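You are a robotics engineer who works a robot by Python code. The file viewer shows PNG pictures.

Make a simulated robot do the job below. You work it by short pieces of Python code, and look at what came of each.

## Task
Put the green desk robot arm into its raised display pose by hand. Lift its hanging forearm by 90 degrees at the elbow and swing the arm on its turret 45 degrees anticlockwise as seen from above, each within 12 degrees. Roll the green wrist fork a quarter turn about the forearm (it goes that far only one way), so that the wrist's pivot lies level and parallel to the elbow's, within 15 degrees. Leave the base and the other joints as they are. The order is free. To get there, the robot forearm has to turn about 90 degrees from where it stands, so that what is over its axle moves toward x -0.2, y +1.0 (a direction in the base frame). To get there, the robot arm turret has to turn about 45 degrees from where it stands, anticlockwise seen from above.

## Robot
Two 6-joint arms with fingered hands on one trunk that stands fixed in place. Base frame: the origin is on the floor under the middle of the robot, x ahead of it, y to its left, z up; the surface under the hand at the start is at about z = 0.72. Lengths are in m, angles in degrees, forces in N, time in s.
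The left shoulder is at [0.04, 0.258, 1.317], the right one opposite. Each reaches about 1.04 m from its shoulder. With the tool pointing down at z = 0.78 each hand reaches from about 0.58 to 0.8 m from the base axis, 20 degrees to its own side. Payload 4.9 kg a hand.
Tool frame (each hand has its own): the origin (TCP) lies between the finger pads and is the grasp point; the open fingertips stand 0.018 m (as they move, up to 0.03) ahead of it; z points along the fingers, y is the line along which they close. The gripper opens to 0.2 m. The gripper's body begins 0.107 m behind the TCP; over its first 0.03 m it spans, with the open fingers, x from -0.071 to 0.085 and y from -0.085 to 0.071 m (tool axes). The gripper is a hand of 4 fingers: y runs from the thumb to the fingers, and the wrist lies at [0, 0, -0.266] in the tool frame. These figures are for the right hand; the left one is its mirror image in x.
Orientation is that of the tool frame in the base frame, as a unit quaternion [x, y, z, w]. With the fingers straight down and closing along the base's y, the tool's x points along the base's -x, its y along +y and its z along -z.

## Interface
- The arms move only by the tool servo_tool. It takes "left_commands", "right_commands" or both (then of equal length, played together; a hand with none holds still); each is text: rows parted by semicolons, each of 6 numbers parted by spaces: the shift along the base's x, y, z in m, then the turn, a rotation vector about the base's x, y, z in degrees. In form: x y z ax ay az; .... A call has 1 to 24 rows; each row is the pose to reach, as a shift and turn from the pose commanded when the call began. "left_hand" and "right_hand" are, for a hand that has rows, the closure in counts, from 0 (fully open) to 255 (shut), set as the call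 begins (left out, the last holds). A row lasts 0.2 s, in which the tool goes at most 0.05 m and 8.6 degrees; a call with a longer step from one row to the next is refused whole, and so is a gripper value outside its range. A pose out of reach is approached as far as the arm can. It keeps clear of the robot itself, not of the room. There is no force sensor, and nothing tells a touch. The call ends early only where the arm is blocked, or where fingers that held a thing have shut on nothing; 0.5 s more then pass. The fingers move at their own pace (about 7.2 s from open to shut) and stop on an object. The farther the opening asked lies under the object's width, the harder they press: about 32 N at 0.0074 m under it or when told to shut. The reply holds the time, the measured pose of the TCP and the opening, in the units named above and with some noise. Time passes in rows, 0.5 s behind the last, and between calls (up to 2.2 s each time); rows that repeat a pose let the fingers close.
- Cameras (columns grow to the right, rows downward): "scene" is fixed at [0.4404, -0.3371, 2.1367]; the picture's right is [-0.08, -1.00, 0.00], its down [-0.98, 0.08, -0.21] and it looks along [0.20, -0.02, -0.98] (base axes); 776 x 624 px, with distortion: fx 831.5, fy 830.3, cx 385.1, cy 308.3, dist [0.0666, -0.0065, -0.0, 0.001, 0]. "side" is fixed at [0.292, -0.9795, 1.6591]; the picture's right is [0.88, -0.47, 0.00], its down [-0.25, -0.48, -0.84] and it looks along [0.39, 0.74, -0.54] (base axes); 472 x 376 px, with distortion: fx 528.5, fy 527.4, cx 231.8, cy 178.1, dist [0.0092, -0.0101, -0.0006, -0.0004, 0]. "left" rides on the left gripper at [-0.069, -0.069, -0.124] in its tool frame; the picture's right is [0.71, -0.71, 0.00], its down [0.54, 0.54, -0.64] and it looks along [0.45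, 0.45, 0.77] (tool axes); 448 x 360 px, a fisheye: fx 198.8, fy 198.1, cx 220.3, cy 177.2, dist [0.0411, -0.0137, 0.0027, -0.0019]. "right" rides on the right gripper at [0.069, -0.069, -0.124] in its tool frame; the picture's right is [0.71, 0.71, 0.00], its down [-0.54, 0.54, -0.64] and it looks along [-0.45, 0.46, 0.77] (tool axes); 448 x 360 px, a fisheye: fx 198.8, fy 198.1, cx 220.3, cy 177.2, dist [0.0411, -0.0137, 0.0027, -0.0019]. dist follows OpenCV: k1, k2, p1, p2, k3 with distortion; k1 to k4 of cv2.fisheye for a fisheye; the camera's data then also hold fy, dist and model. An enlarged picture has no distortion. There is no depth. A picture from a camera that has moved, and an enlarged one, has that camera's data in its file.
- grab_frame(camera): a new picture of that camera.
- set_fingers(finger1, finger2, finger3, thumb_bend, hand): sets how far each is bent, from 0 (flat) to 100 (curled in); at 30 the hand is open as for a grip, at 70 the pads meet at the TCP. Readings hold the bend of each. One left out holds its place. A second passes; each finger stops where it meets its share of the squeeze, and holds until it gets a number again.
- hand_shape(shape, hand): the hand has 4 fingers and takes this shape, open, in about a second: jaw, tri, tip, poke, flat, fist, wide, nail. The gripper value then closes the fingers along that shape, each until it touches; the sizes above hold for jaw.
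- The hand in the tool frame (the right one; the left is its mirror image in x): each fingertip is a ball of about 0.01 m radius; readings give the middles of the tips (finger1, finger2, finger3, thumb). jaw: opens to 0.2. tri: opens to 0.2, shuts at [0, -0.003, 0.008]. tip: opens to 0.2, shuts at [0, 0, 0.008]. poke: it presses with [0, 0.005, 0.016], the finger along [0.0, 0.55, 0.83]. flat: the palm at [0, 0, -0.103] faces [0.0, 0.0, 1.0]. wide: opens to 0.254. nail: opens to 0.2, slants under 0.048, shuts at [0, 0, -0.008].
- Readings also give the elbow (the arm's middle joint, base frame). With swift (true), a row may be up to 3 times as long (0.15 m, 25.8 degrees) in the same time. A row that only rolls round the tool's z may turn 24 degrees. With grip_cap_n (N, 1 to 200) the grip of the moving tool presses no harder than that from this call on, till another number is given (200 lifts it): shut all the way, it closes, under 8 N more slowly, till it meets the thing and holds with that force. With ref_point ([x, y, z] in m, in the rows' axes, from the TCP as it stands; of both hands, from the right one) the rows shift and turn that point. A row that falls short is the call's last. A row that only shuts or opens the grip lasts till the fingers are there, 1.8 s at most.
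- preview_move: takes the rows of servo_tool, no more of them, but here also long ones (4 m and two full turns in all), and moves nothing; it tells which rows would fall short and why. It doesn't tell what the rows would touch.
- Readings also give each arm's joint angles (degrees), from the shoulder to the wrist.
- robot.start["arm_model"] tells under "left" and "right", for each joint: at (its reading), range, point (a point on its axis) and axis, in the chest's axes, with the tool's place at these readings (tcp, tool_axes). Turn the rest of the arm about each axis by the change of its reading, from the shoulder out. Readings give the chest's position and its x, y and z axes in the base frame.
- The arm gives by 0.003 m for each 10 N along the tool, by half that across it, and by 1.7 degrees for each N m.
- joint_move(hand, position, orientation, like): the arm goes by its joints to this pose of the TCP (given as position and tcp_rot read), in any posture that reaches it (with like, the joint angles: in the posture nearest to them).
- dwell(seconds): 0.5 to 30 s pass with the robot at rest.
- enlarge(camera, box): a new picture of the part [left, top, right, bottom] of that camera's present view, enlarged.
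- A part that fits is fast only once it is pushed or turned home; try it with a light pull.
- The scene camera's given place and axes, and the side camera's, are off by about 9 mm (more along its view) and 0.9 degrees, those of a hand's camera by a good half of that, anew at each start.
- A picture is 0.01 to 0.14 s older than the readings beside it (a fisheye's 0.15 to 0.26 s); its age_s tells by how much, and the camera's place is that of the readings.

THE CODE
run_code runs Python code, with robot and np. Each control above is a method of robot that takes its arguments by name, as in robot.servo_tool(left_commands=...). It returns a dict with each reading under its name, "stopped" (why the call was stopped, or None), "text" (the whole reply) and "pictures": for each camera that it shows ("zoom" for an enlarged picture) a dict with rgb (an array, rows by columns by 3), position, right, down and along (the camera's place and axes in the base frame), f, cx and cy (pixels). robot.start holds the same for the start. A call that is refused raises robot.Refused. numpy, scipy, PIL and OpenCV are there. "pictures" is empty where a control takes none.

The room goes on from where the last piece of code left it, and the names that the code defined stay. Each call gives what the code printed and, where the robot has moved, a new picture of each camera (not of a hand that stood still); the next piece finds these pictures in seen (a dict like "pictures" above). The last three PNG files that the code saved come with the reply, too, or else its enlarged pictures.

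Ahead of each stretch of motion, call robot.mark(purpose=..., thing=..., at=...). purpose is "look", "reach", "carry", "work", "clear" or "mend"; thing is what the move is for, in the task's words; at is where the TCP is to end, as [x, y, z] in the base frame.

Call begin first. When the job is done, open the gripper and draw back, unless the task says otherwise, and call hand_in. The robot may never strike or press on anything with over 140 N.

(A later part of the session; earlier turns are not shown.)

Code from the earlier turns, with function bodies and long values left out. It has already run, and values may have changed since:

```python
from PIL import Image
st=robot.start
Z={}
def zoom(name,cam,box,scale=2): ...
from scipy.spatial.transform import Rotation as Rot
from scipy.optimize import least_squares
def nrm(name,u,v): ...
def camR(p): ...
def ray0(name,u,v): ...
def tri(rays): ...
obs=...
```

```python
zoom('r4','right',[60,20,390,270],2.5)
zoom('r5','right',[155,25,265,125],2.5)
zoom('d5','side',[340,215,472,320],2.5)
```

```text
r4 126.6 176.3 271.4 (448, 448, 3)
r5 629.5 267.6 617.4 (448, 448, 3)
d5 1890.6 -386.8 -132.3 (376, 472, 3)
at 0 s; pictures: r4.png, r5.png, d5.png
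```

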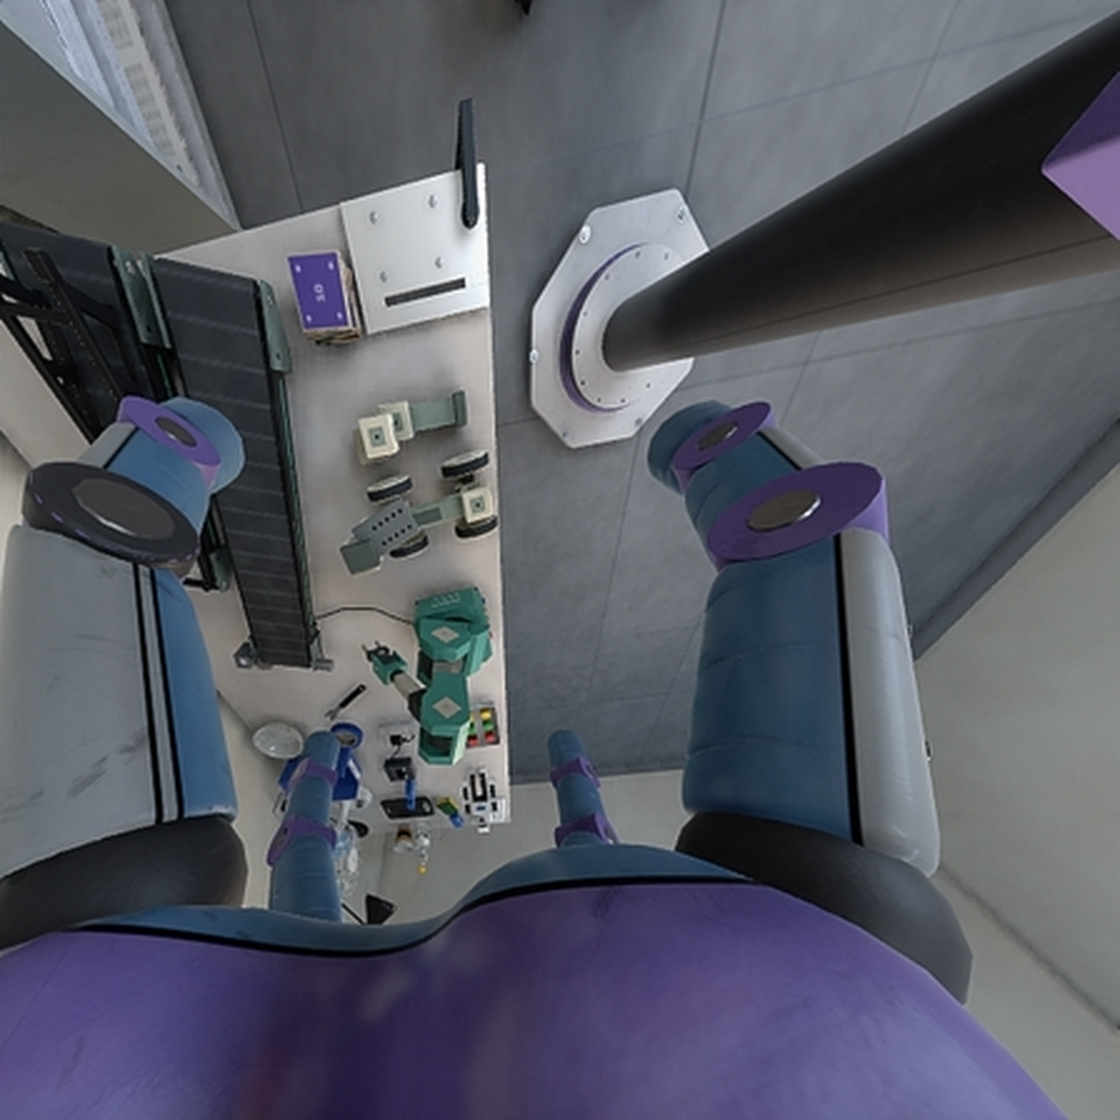

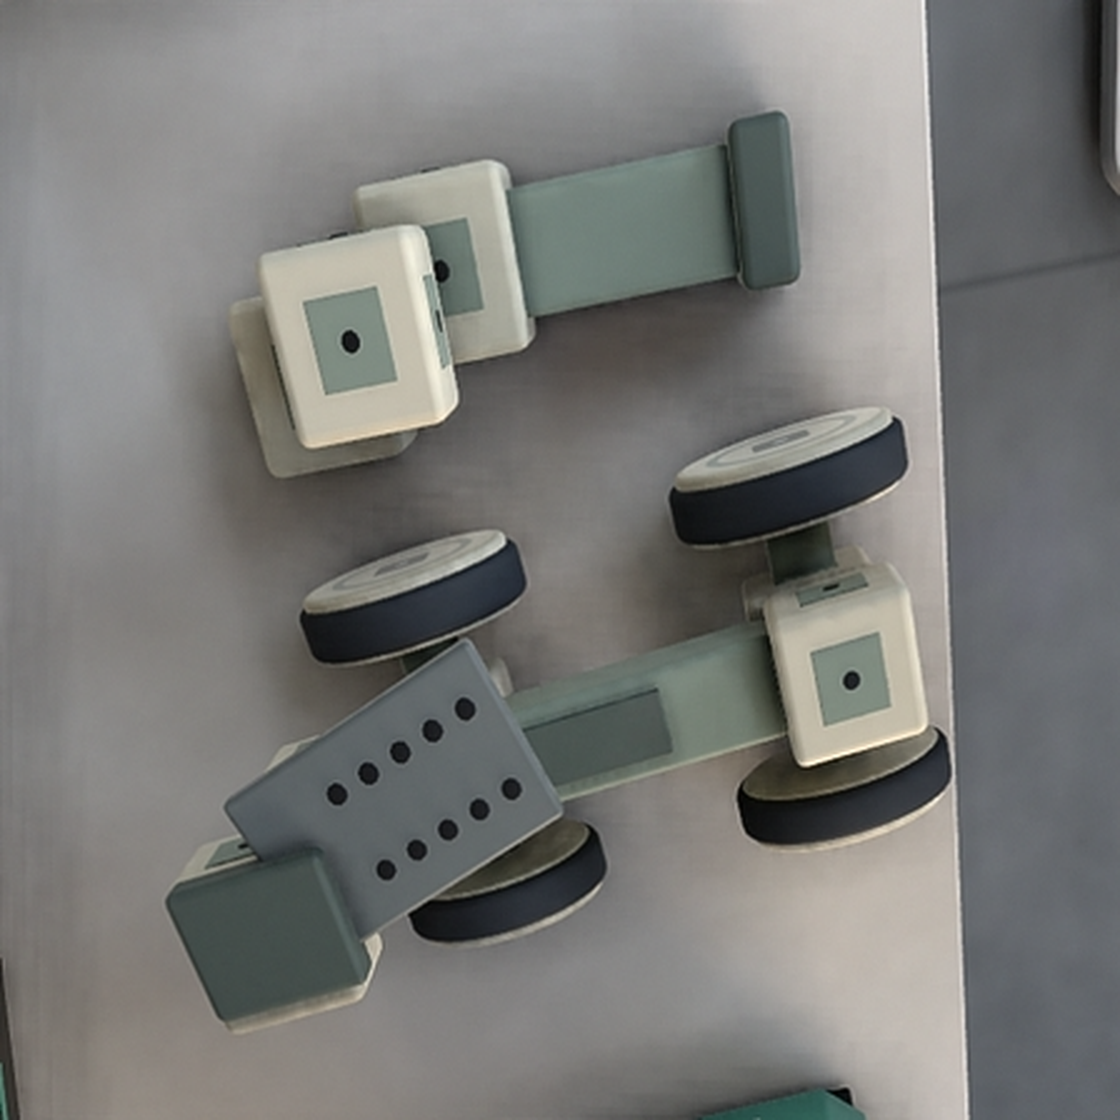

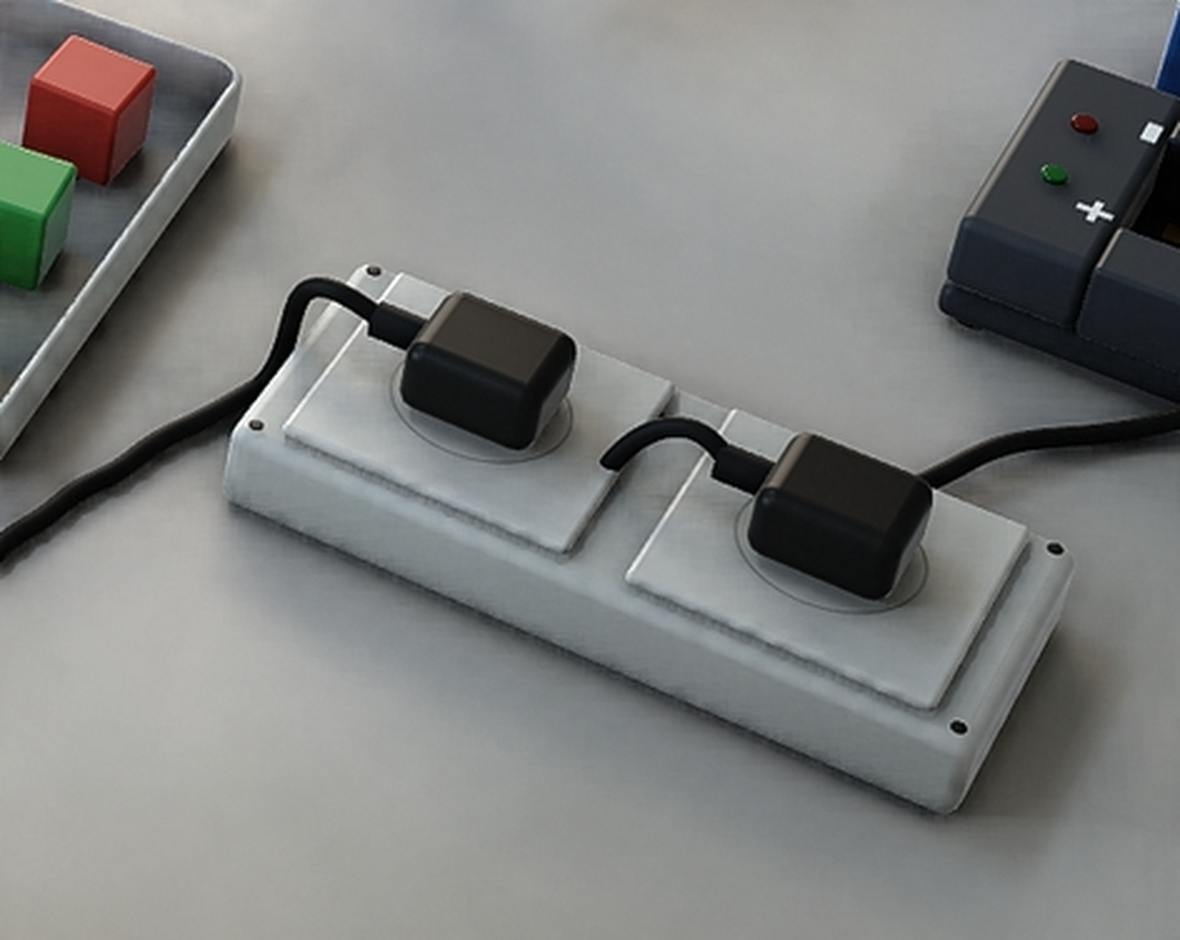

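```python
obs['redcyl'].append(('s5',159,437)); obs['grncyl'].append(('s5',239,560)); obs['yelcyl'].append(('s5',322,685))
obs.update({
'ps1':[('s5',563,290),('d5',374,271)],
'ps2':[('s5',668,464),('d5',256,425)],
'ps3':[('s5',1005,54),('d5',1055,549)],
'ps4':[('s5',1113,222),('d5',959,727)],
'car1':[('s4',169,712),('r5',851,680)],
'car2':[('s4',586,540),('r5',511,789)],
'car3':[('s4',696,403),('r5',386,870)],
'led':[('d5',1054,174),('r3',117,880)],
})
def pose_of(r,h='right'):
    return np.array(r[h+'_position']),Rot.from_quat(r[h+'_tcp_rot'])
P0,R0=pose_of(st)
tips0=P0+R0.apply(np.array([[0.11,0,0.008],[0,0.11,0.008],[-0.11,0,0.008],[0,-0.11,0.008]]))
def proj0(name,x):
    p=Z[name]; c=camR(p).T@(x-p['position']); s=p['scale']
    return np.array([(c[0]/c[2]*p['f']+p['cx']+0.5)*s-0.5,(c[1]/c[2]*p['f']+p['cy']+0.5)*s-0.5]), 0.01/c[2]*p['f']*s
for t in tips0: print(t,proj0('d4',t),proj0('s4',t),proj0('r4',t))
print(proj0('r4',np.array([0,0,0.03])))
zoom('r6','right',[125,195,175,245],2)
zoom('r7','right',[270,195,320,245],2)
zoom('s6','scene',[150,480,360,624],1.2)
```

```text
[ 0.2965 -0.3958  1.3171] (array([ 18.8542, 502.4046]), np.float64(45.668776339710206)) (array([ 450.6311, 1448.8213]), np.float64(59.87678779800628)) (array([657.6743, 482.1108]), np.float64(27.86933253580889))
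[ 0.4457 -0.3516  1.3171] (array([619.1088, 264.2504]), np.float64(39.81750663180973)) (array([109.6681, 563.3592]), np.float64(57.65754873904481)) (array([556.3896, 750.7658]), np.float64(14.808764221632964))
[ 0.4899 -0.5008  1.3171] (array([1022.7376,  509.283 ]), np.float64(45.83797146917027)) (array([932.5389, 236.1712]), np.float64(56.83799635614672)) (array([326.0773, 750.645 ]), np.float64(14.80117121929467))
[ 0.3407 -0.545   1.3171] (array([385.8551, 832.0713]), np.float64(53.76866835736539)) (array([1299.6767, 1096.1623]), np.float64(58.99341541685703)) (array([224.3367, 482.1428]), np.float64(27.84245232410759))
(array([615.3503, 348.8377]), np.float64(3.205438660178899))
r6 1474.6 789.5 -125.4 (448, 448, 3)
r7 1450.3 -370.4 -121.9 (448, 448, 3)
s6 3094.4 868.8 -542.9 (628, 776, 3)
at 0 s; pictures: r6.png, r7.png, s6.png
```

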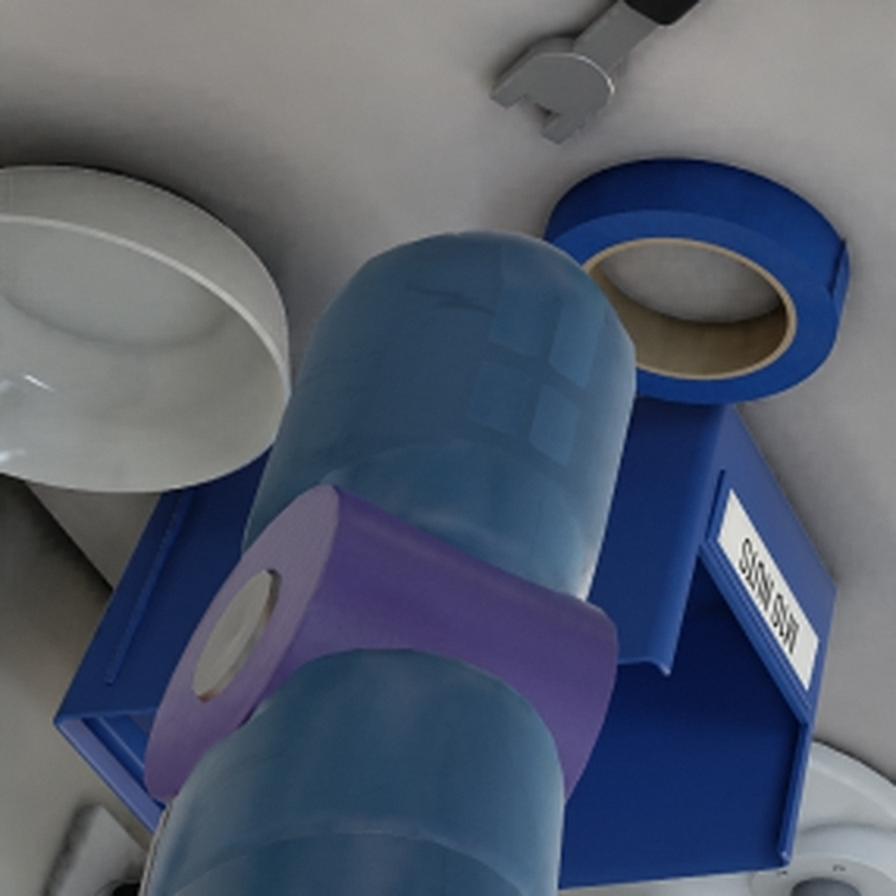

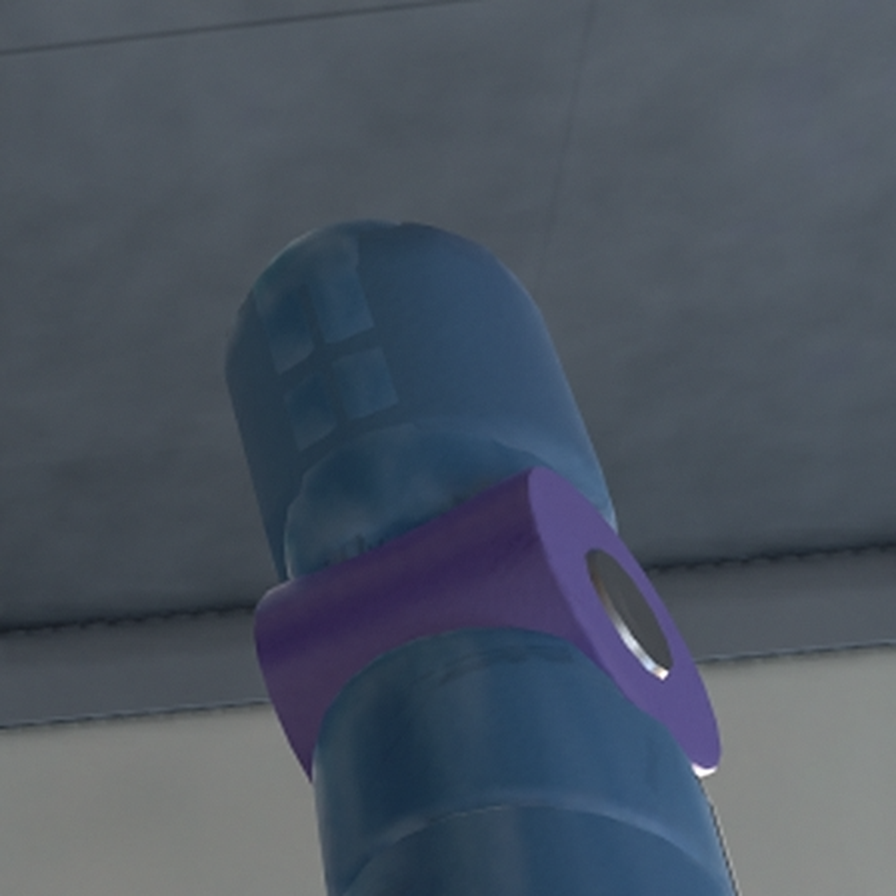

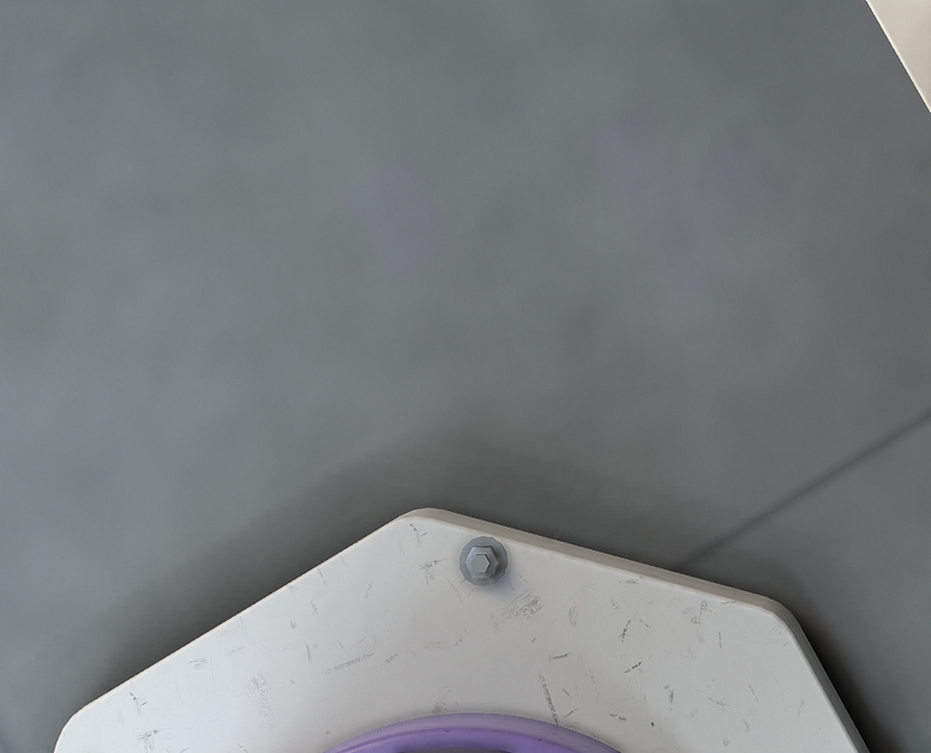

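```python
print(proj0('r6',tips0[2]),proj0('r7',tips0[1]))
def camof(name): return {'s':0,'d':1,'r':2,'l':3}[name[0]]
known=[(tips0[0],'d4',42,487,0.002),(tips0[1],'d4',632,250,0.0015),(tips0[2],'d4',1034,494,0.0015),(tips0[3],'d4',408,820,0.0015),
       (tips0[2],'r6',478,380,0.001),(tips0[1],'r7',385,368,0.001),
       (tips0[1],'s4',108,566,0.002),(tips0[2],'s4',935,232,0.002)]
CP=np.zeros((4,6))
def campose(name,cp=None):
    cp=CP if cp is None else cp
    p=Z[name]; R=camR(p); c=cp[camof(name)]
    return p['position']+R@c[:3], R@Rot.from_rotvec(c[3:]).as_matrix()
def resid(name,u,v,x,cp,sig=None):
    o,R=campose(name,cp); c=R.T@(x-o); n=nrm(name,u,v)
    e=(c[:2]/c[2]-n)*c[2]
    return e/(sig or 0.0006)
keys=list(obs)
X0=np.array([tri([ray0(*a) for a in obs[k]])[0] for k in keys])
def bund(v):
    cp=np.vstack([v[:18].reshape(3,6),np.zeros(6)]); X=dict(zip(keys,v[18:].reshape(-1,3)))
    r=[]
    for k in keys:
        sig=0.0015 if k[:3] in('for','bea','blk','tip') else 0.0005
        for a in obs[k]: r+=list(resid(*a,X[k],cp,sig))
    for x,n,u,w,s in known: r+=list(resid(n,u,w,x,cp,s))
    for i,(sp,sr) in enumerate([(0.006,0.55),(0.006,0.55),(0.003,0.3)]):
        r+=list(cp[i,:3]/np.array([sp,sp,sp*1.5]))+list(cp[i,3:]/np.radians(sr))
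    for a,b in [('ps1','ps2'),('ps1','ps3'),('ps1','ps4'),('redcyl','yelcyl'),('screw1','screw2'),('top_nf','top_ff'),('top_nb','top_fb'),('top_nf','top_nb')]:
        r.append((X[a][2]-X[b][2])/0.0007)
    return np.array(r)
sol=least_squares(bund,np.r_[np.zeros(18),X0.ravel()],loss='soft_l1')
CP[:3]=sol.x[:18].reshape(3,6); X=dict(zip(keys,sol.x[18:].reshape(-1,3)))
print(CP[:,:3],np.degrees(CP[:,3:]),np.sqrt(np.mean(sol.fun**2)))
for k in keys: print(k,X[k])
for x,n,u,w,s in known: print(n,resid(n,u,w,x,CP,0.001))
```

```text
(array([503.9718, 414.971 ]), np.float64(137.9197919745461)) (array([312.6184, 412.1148]), np.float64(135.71659242106975))
[[-0.001   0.0033 -0.0006]
 [-0.0022 -0.0039 -0.0051]
 [-0.0045  0.0034  0.0098]
 [ 0.      0.      0.    ]] [[ 0.2688  0.0438 -0.1407]
 [-0.6242 -0.0263  0.1692]
 [-0.2746  0.7368  0.2624]
 [ 0.      0.      0.    ]] 0.5021193199067369
epin [ 0.6542 -0.3596  1.086 ]
spin [ 0.6478 -0.3602  0.8786]
wpin [ 0.7313 -0.4824  0.9381]
ed_f [ 0.6596 -0.3826  1.0862]
ed_b [ 0.6505 -0.3361  1.0859]
ed_t [ 0.6553 -0.3592  1.1099]
ed_d [ 0.655  -0.3595  1.0624]
sd_f [ 0.6545 -0.3902  0.8778]
sd_b [ 0.643  -0.3299  0.8782]
sd_t [ 0.6491 -0.3599  0.9092]
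sd_d [ 0.6483 -0.3599  0.8473]
screw1 [ 0.6127 -0.2971  0.812 ]
screw2 [ 0.723  -0.231   0.8122]
top_nf [ 0.6628 -0.3805  1.1259]
top_nb [ 0.6549 -0.3395  1.1256]
top_ff [ 0.757  -0.3623  1.126 ]
top_fb [ 0.7496 -0.3211  1.1254]
top_fif [ 0.7388 -0.3658  1.126 ]
stop_nf [ 0.6564 -0.3812  0.9309]
stop_nb [ 0.6479 -0.3359  0.9296]
fork_tn [ 0.7088 -0.464   0.9673]
fork_tf [ 0.7457 -0.4567  0.9672]
fork_bn [ 0.7014 -0.4237  0.9384]
fork_etn [ 0.7129 -0.4926  0.9254]
fork_etf [ 0.7514 -0.4866  0.9244]
beam_tn [ 0.7114 -0.4446  0.972 ]
beam_tf [ 0.7365 -0.4404  0.9722]
blk_tn [ 0.6984 -0.4154  1.0278]
blk_tf [ 0.7376 -0.4081  1.0269]
tip_tn [ 0.7328 -0.5233  0.8644]
tip_tf [ 0.7454 -0.5218  0.8641]
redcyl [ 1.0931 -0.0559  0.7391]
grncyl [ 1.0405 -0.0846  0.7385]
yelcyl [ 0.9871 -0.1141  0.7393]
ps1 [ 1.1421 -0.2147  0.7391]
ps2 [ 1.0667 -0.2509  0.7391]
ps3 [ 1.2288 -0.394   0.7391]
ps4 [ 1.1537 -0.4302  0.7393]
car1 [ 0.4102 -0.3737  0.8322]
car2 [ 0.4463 -0.4787  0.9492]
car3 [ 0.4777 -0.5094  0.9538]
led [ 1.3381 -0.2887  0.7558]
d4 [-0.3226  1.1969]
d4 [0.1277 0.4682]
d4 [0.4425 0.5213]
d4 [0.2639 0.071 ]
r6 [0.0587 0.7722]
r7 [0.0949 0.3177]
s4 [0.2995 0.0355]
s4 [-0.3487  1.5825]
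at 0 s; pictures: none, as the robot has not moved
```

```python
def ray(name,u,v):
    o,R=campose(name); d=R@np.r_[nrm(name,u,v),1]; return o,d/np.linalg.norm(d)
def onplane(name,u,v,p0,n):
    o,d=ray(name,u,v); return o+d*(np.dot(np.array(p0)-o,n)/np.dot(d,n))
def proj(name,x):
    p=Z[name]; o,R=campose(name); c=(np.atleast_2d(x)-o)@R; s=p['scale']
    return np.c_[(c[:,0]/c[:,2]*p['f']+p['cx']+0.5)*s-0.5,(c[:,1]/c[:,2]*p['f']+p['cy']+0.5)*s-0.5]
ez=np.array([0,0,1.])
s3_=onplane('d3',694,673,[0,0,0.812],ez); print('screw3',s3_,'centre',(s3_+X['screw2'])/2, np.linalg.norm(s3_-X['screw1']),np.linalg.norm(X['screw2']-X['screw1']))
for uv in [(934,255),(1008,415)]:
    print(R0.inv().apply(onplane('d4',*uv,P0+R0.apply([0,-0.0145,0]),R0.apply([0,1,0]))-P0))
for uv in [(30,251),(14,410)]:
    print(R0.inv().apply(onplane('d4',*uv,P0+R0.apply([0,-0.0145,0]),R0.apply([0,1,0]))-P0))
print('car top',tri([ray('s4',832,163),ray('r5',222,1020)]),tri([ray('s4',680,278),ray('r5',368,982),ray('d3',203,887)]))
zoom('d6','side',[0,0,220,200],2.5)
zoom('d7','side',[100,310,260,376],2)
zoom('s7','scene',[400,400,700,624],1.3)
```

```text
screw3 [ 0.6783 -0.4075  0.812 ] centre [ 0.7007 -0.3192  0.8121] 0.12842156288811768 0.1285507205330273
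[-0.0933 -0.0145 -0.0606]
[-0.1065 -0.0145 -0.0223]
[ 0.0905 -0.0145 -0.0608]
[ 0.1031 -0.0145 -0.0227]
car top (array([ 0.5344, -0.5496,  0.9612]), [np.float64(0.0003479211451513853), np.float64(0.0003479211451512058)]) (array([ 0.5089, -0.5078,  0.9631]), [np.float64(0.0004928177757551761), np.float64(0.00035513737714779314), np.float64(0.0003303280284312991)])
d6 993.8 464.6 334.9 (376, 472, 3)
d7 1560.3 388.6 -214.4 (376, 472, 3)
s7 2173.7 -38.3 -194.4 (628, 776, 3)
at 0 s; pictures: d6.png, d7.png, s7.png
```

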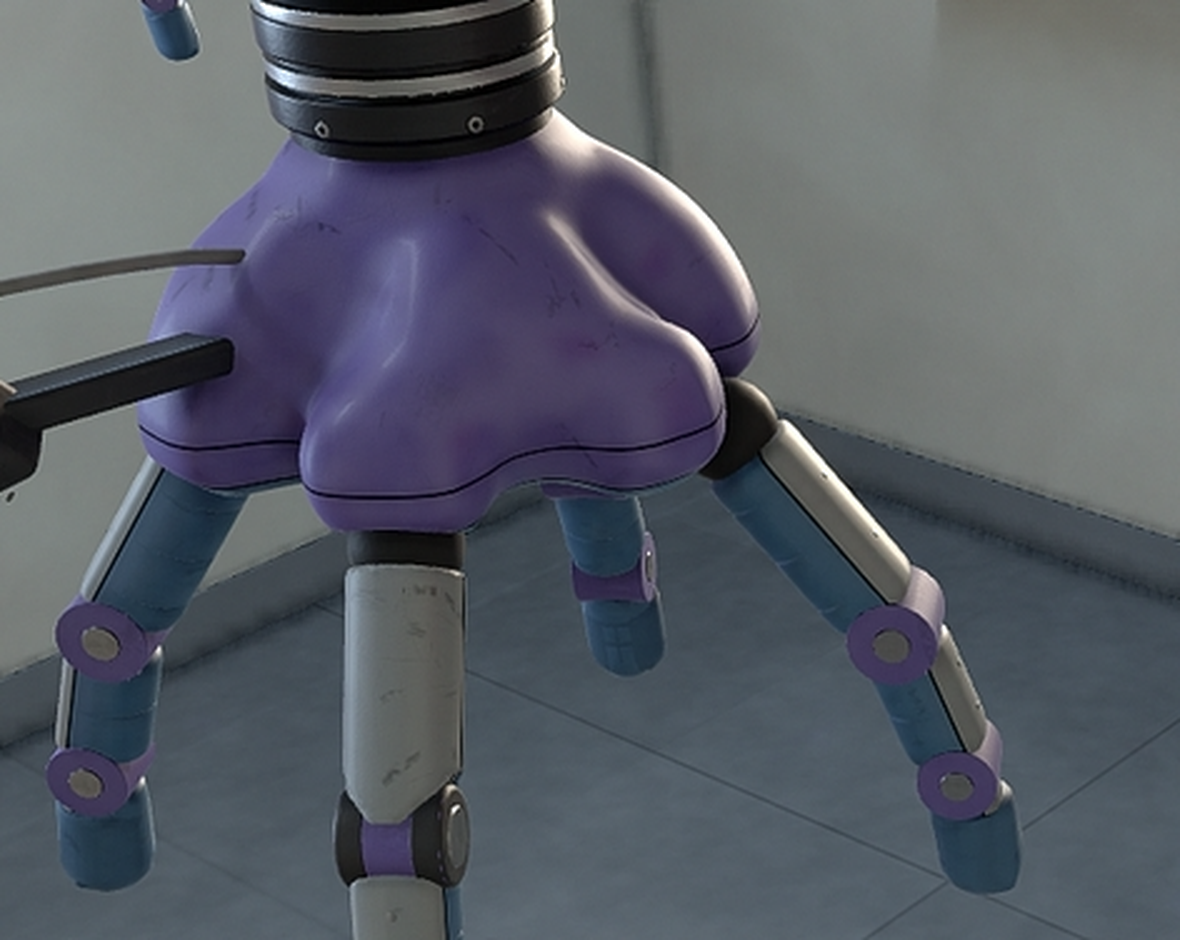

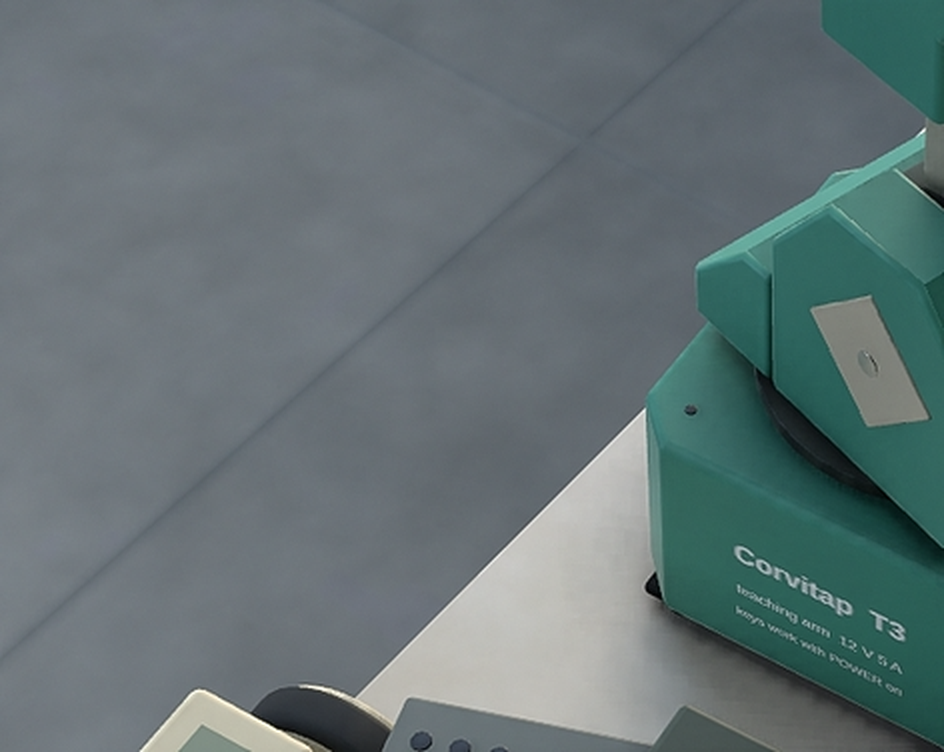

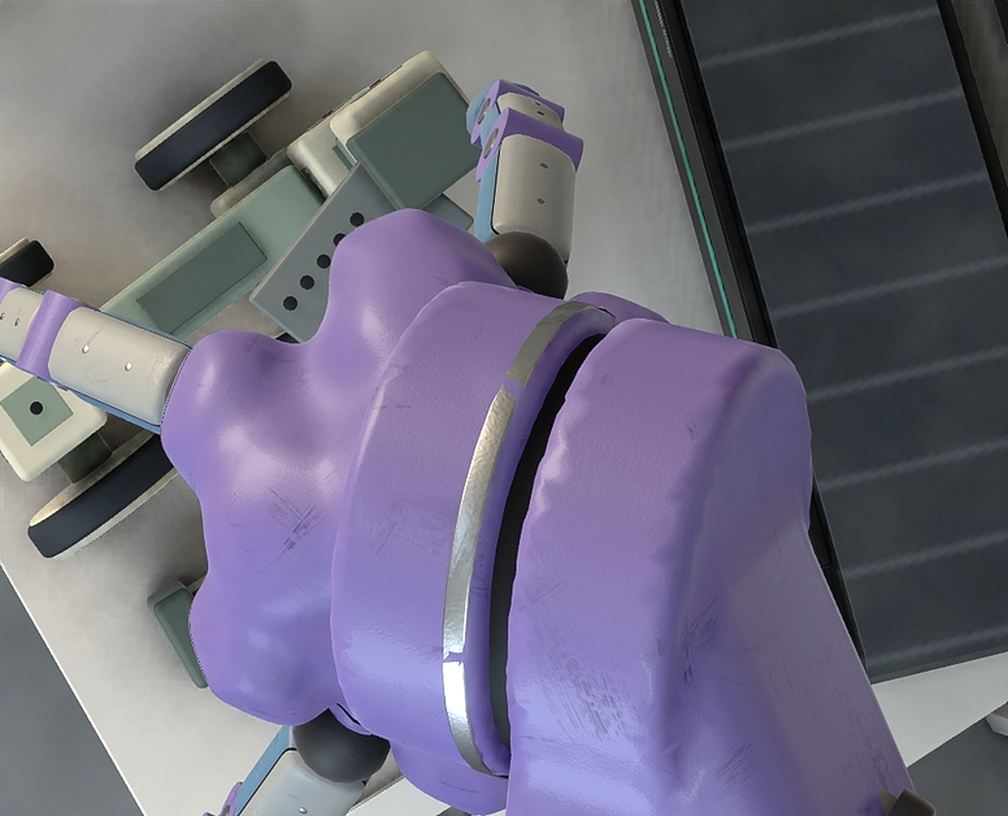

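```python
from PIL import ImageDraw
G=dict(T=np.array([0.7007,-0.3192,0]),yaw=-79.1,e=0.032,ez=1.086,pit=-55.3)
def frames(dy=0,dp=0,ro=0,g=None):
    g=g or G
    Rt=Rot.from_euler('z',g['yaw']+dy,degrees=True)   # x=f, y=a, z=up
    E=g['T']+Rt.apply([g['e'],0,g['ez']])
    Rf=Rt*Rot.from_euler('y',-(g['pit']+dp),degrees=True) # x=u,y=a,z=n
    Rk=Rf*Rot.from_euler('x',ro,degrees=True)  # +ro: top goes toward -a
    return E,Rt,Rf,Rk
E,Rt,Rf,Rk=frames()
for k in keys:
    if k[:3] in('for','bea','blk','tip','wpi'): print(k,Rf.inv().apply(X[k]-E))
    elif k[:3] in('top','sto','epi','spi'): print(k,'T',Rt.inv().apply(X[k]-E))
BOX={'hous':(1,[-0.041,-0.051,-0.041],[0.041,0.051,0.041]),
     'hous2':(1,[-0.041,-0.065,-0.075],[0.02,0.065,-0.03]),
     'shou':(1,[-0.055,-0.06,-0.27],[0.055,0.06,-0.155]),
     'blk':(2,[0,-0.0215,-0.0215],[0.085,0.0215,0.0215]),
     'beam':(2,[0.085,-0.013,-0.013],[0.147,0.013,0.013]),
     'fork':(3,[0.16,-0.02,-0.026],[0.212,0.02,0.026]),
     'yoke':(3,[0.16,-0.02,-0.026],[0.174,0.02,0.026]),
     'grip':(3,[0.234,-0.011,-0.024],[0.252,0.011,0.024]),
     'jaw':(3,[0.252,-0.007,-0.017],[0.283,0.007,0.017])}
import itertools
def overlay(name,dy=0,dp=0,ro=0,pts=None,out=None,g=None):
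    p=Z[name]; im=Image.fromarray(p['rgb']); s=p['scale']; im=im.resize((int(im.width*s),int(im.height*s)),Image.LANCZOS)
    d=ImageDraw.Draw(im); F=frames(dy,dp,ro,g)
    for k,(fi,lo,hi) in BOX.items():
        if k in('hous2',): continue
        c=np.array(list(itertools.product(*zip(lo,hi)))); uv=proj(name,F[0]+F[fi].apply(c))
        for i in range(8):
            for b in(1,2,4):
                if not i&b: d.line([tuple(uv[i]),tuple(uv[i|b])],fill=(255,60,60),width=1)
    if pts is not None:
        for u,v in proj(name,pts): d.ellipse([u-4,v-4,u+4,v+4],outline=(255,255,0))
    im.save(out or name+'_o.png')
overlay('s1');overlay('d1');overlay('r1')
```

```text
epin T [-0.0011 -0.0533  0.    ]
spin T [-0.0017 -0.0597 -0.2074]
wpin [ 0.1979 -0.0008  0.026 ]
top_nf T [ 0.0211 -0.0488  0.0399]
top_nb T [-0.0208 -0.0488  0.0396]
top_ff T [0.021  0.0471 0.04  ]
top_fb T [-0.0209  0.0477  0.0394]
top_fif T [0.021  0.0286 0.04  ]
stop_nf T [ 0.0205 -0.0552 -0.1551]
stop_nb T [-0.0256 -0.055  -0.1564]
fork_tn [ 0.1612 -0.0194  0.0243]
fork_tf [0.1612 0.0182 0.0241]
fork_bn [ 0.1617 -0.0191 -0.0259]
fork_etn [ 0.2121 -0.0208  0.0242]
fork_etf [0.2137 0.0181 0.0247]
beam_tn [ 0.1467 -0.0132  0.0117]
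beam_tf [0.147  0.0123 0.0123]
blk_tn [ 0.0832 -0.0204  0.0179]
blk_tf [0.084  0.0194 0.0176]
tip_tn [ 0.2815 -0.007   0.0173]
tip_tf [0.2822 0.0056 0.0179]
at 0 s; pictures: s1_o.png, d1_o.png, r1_o.png
```

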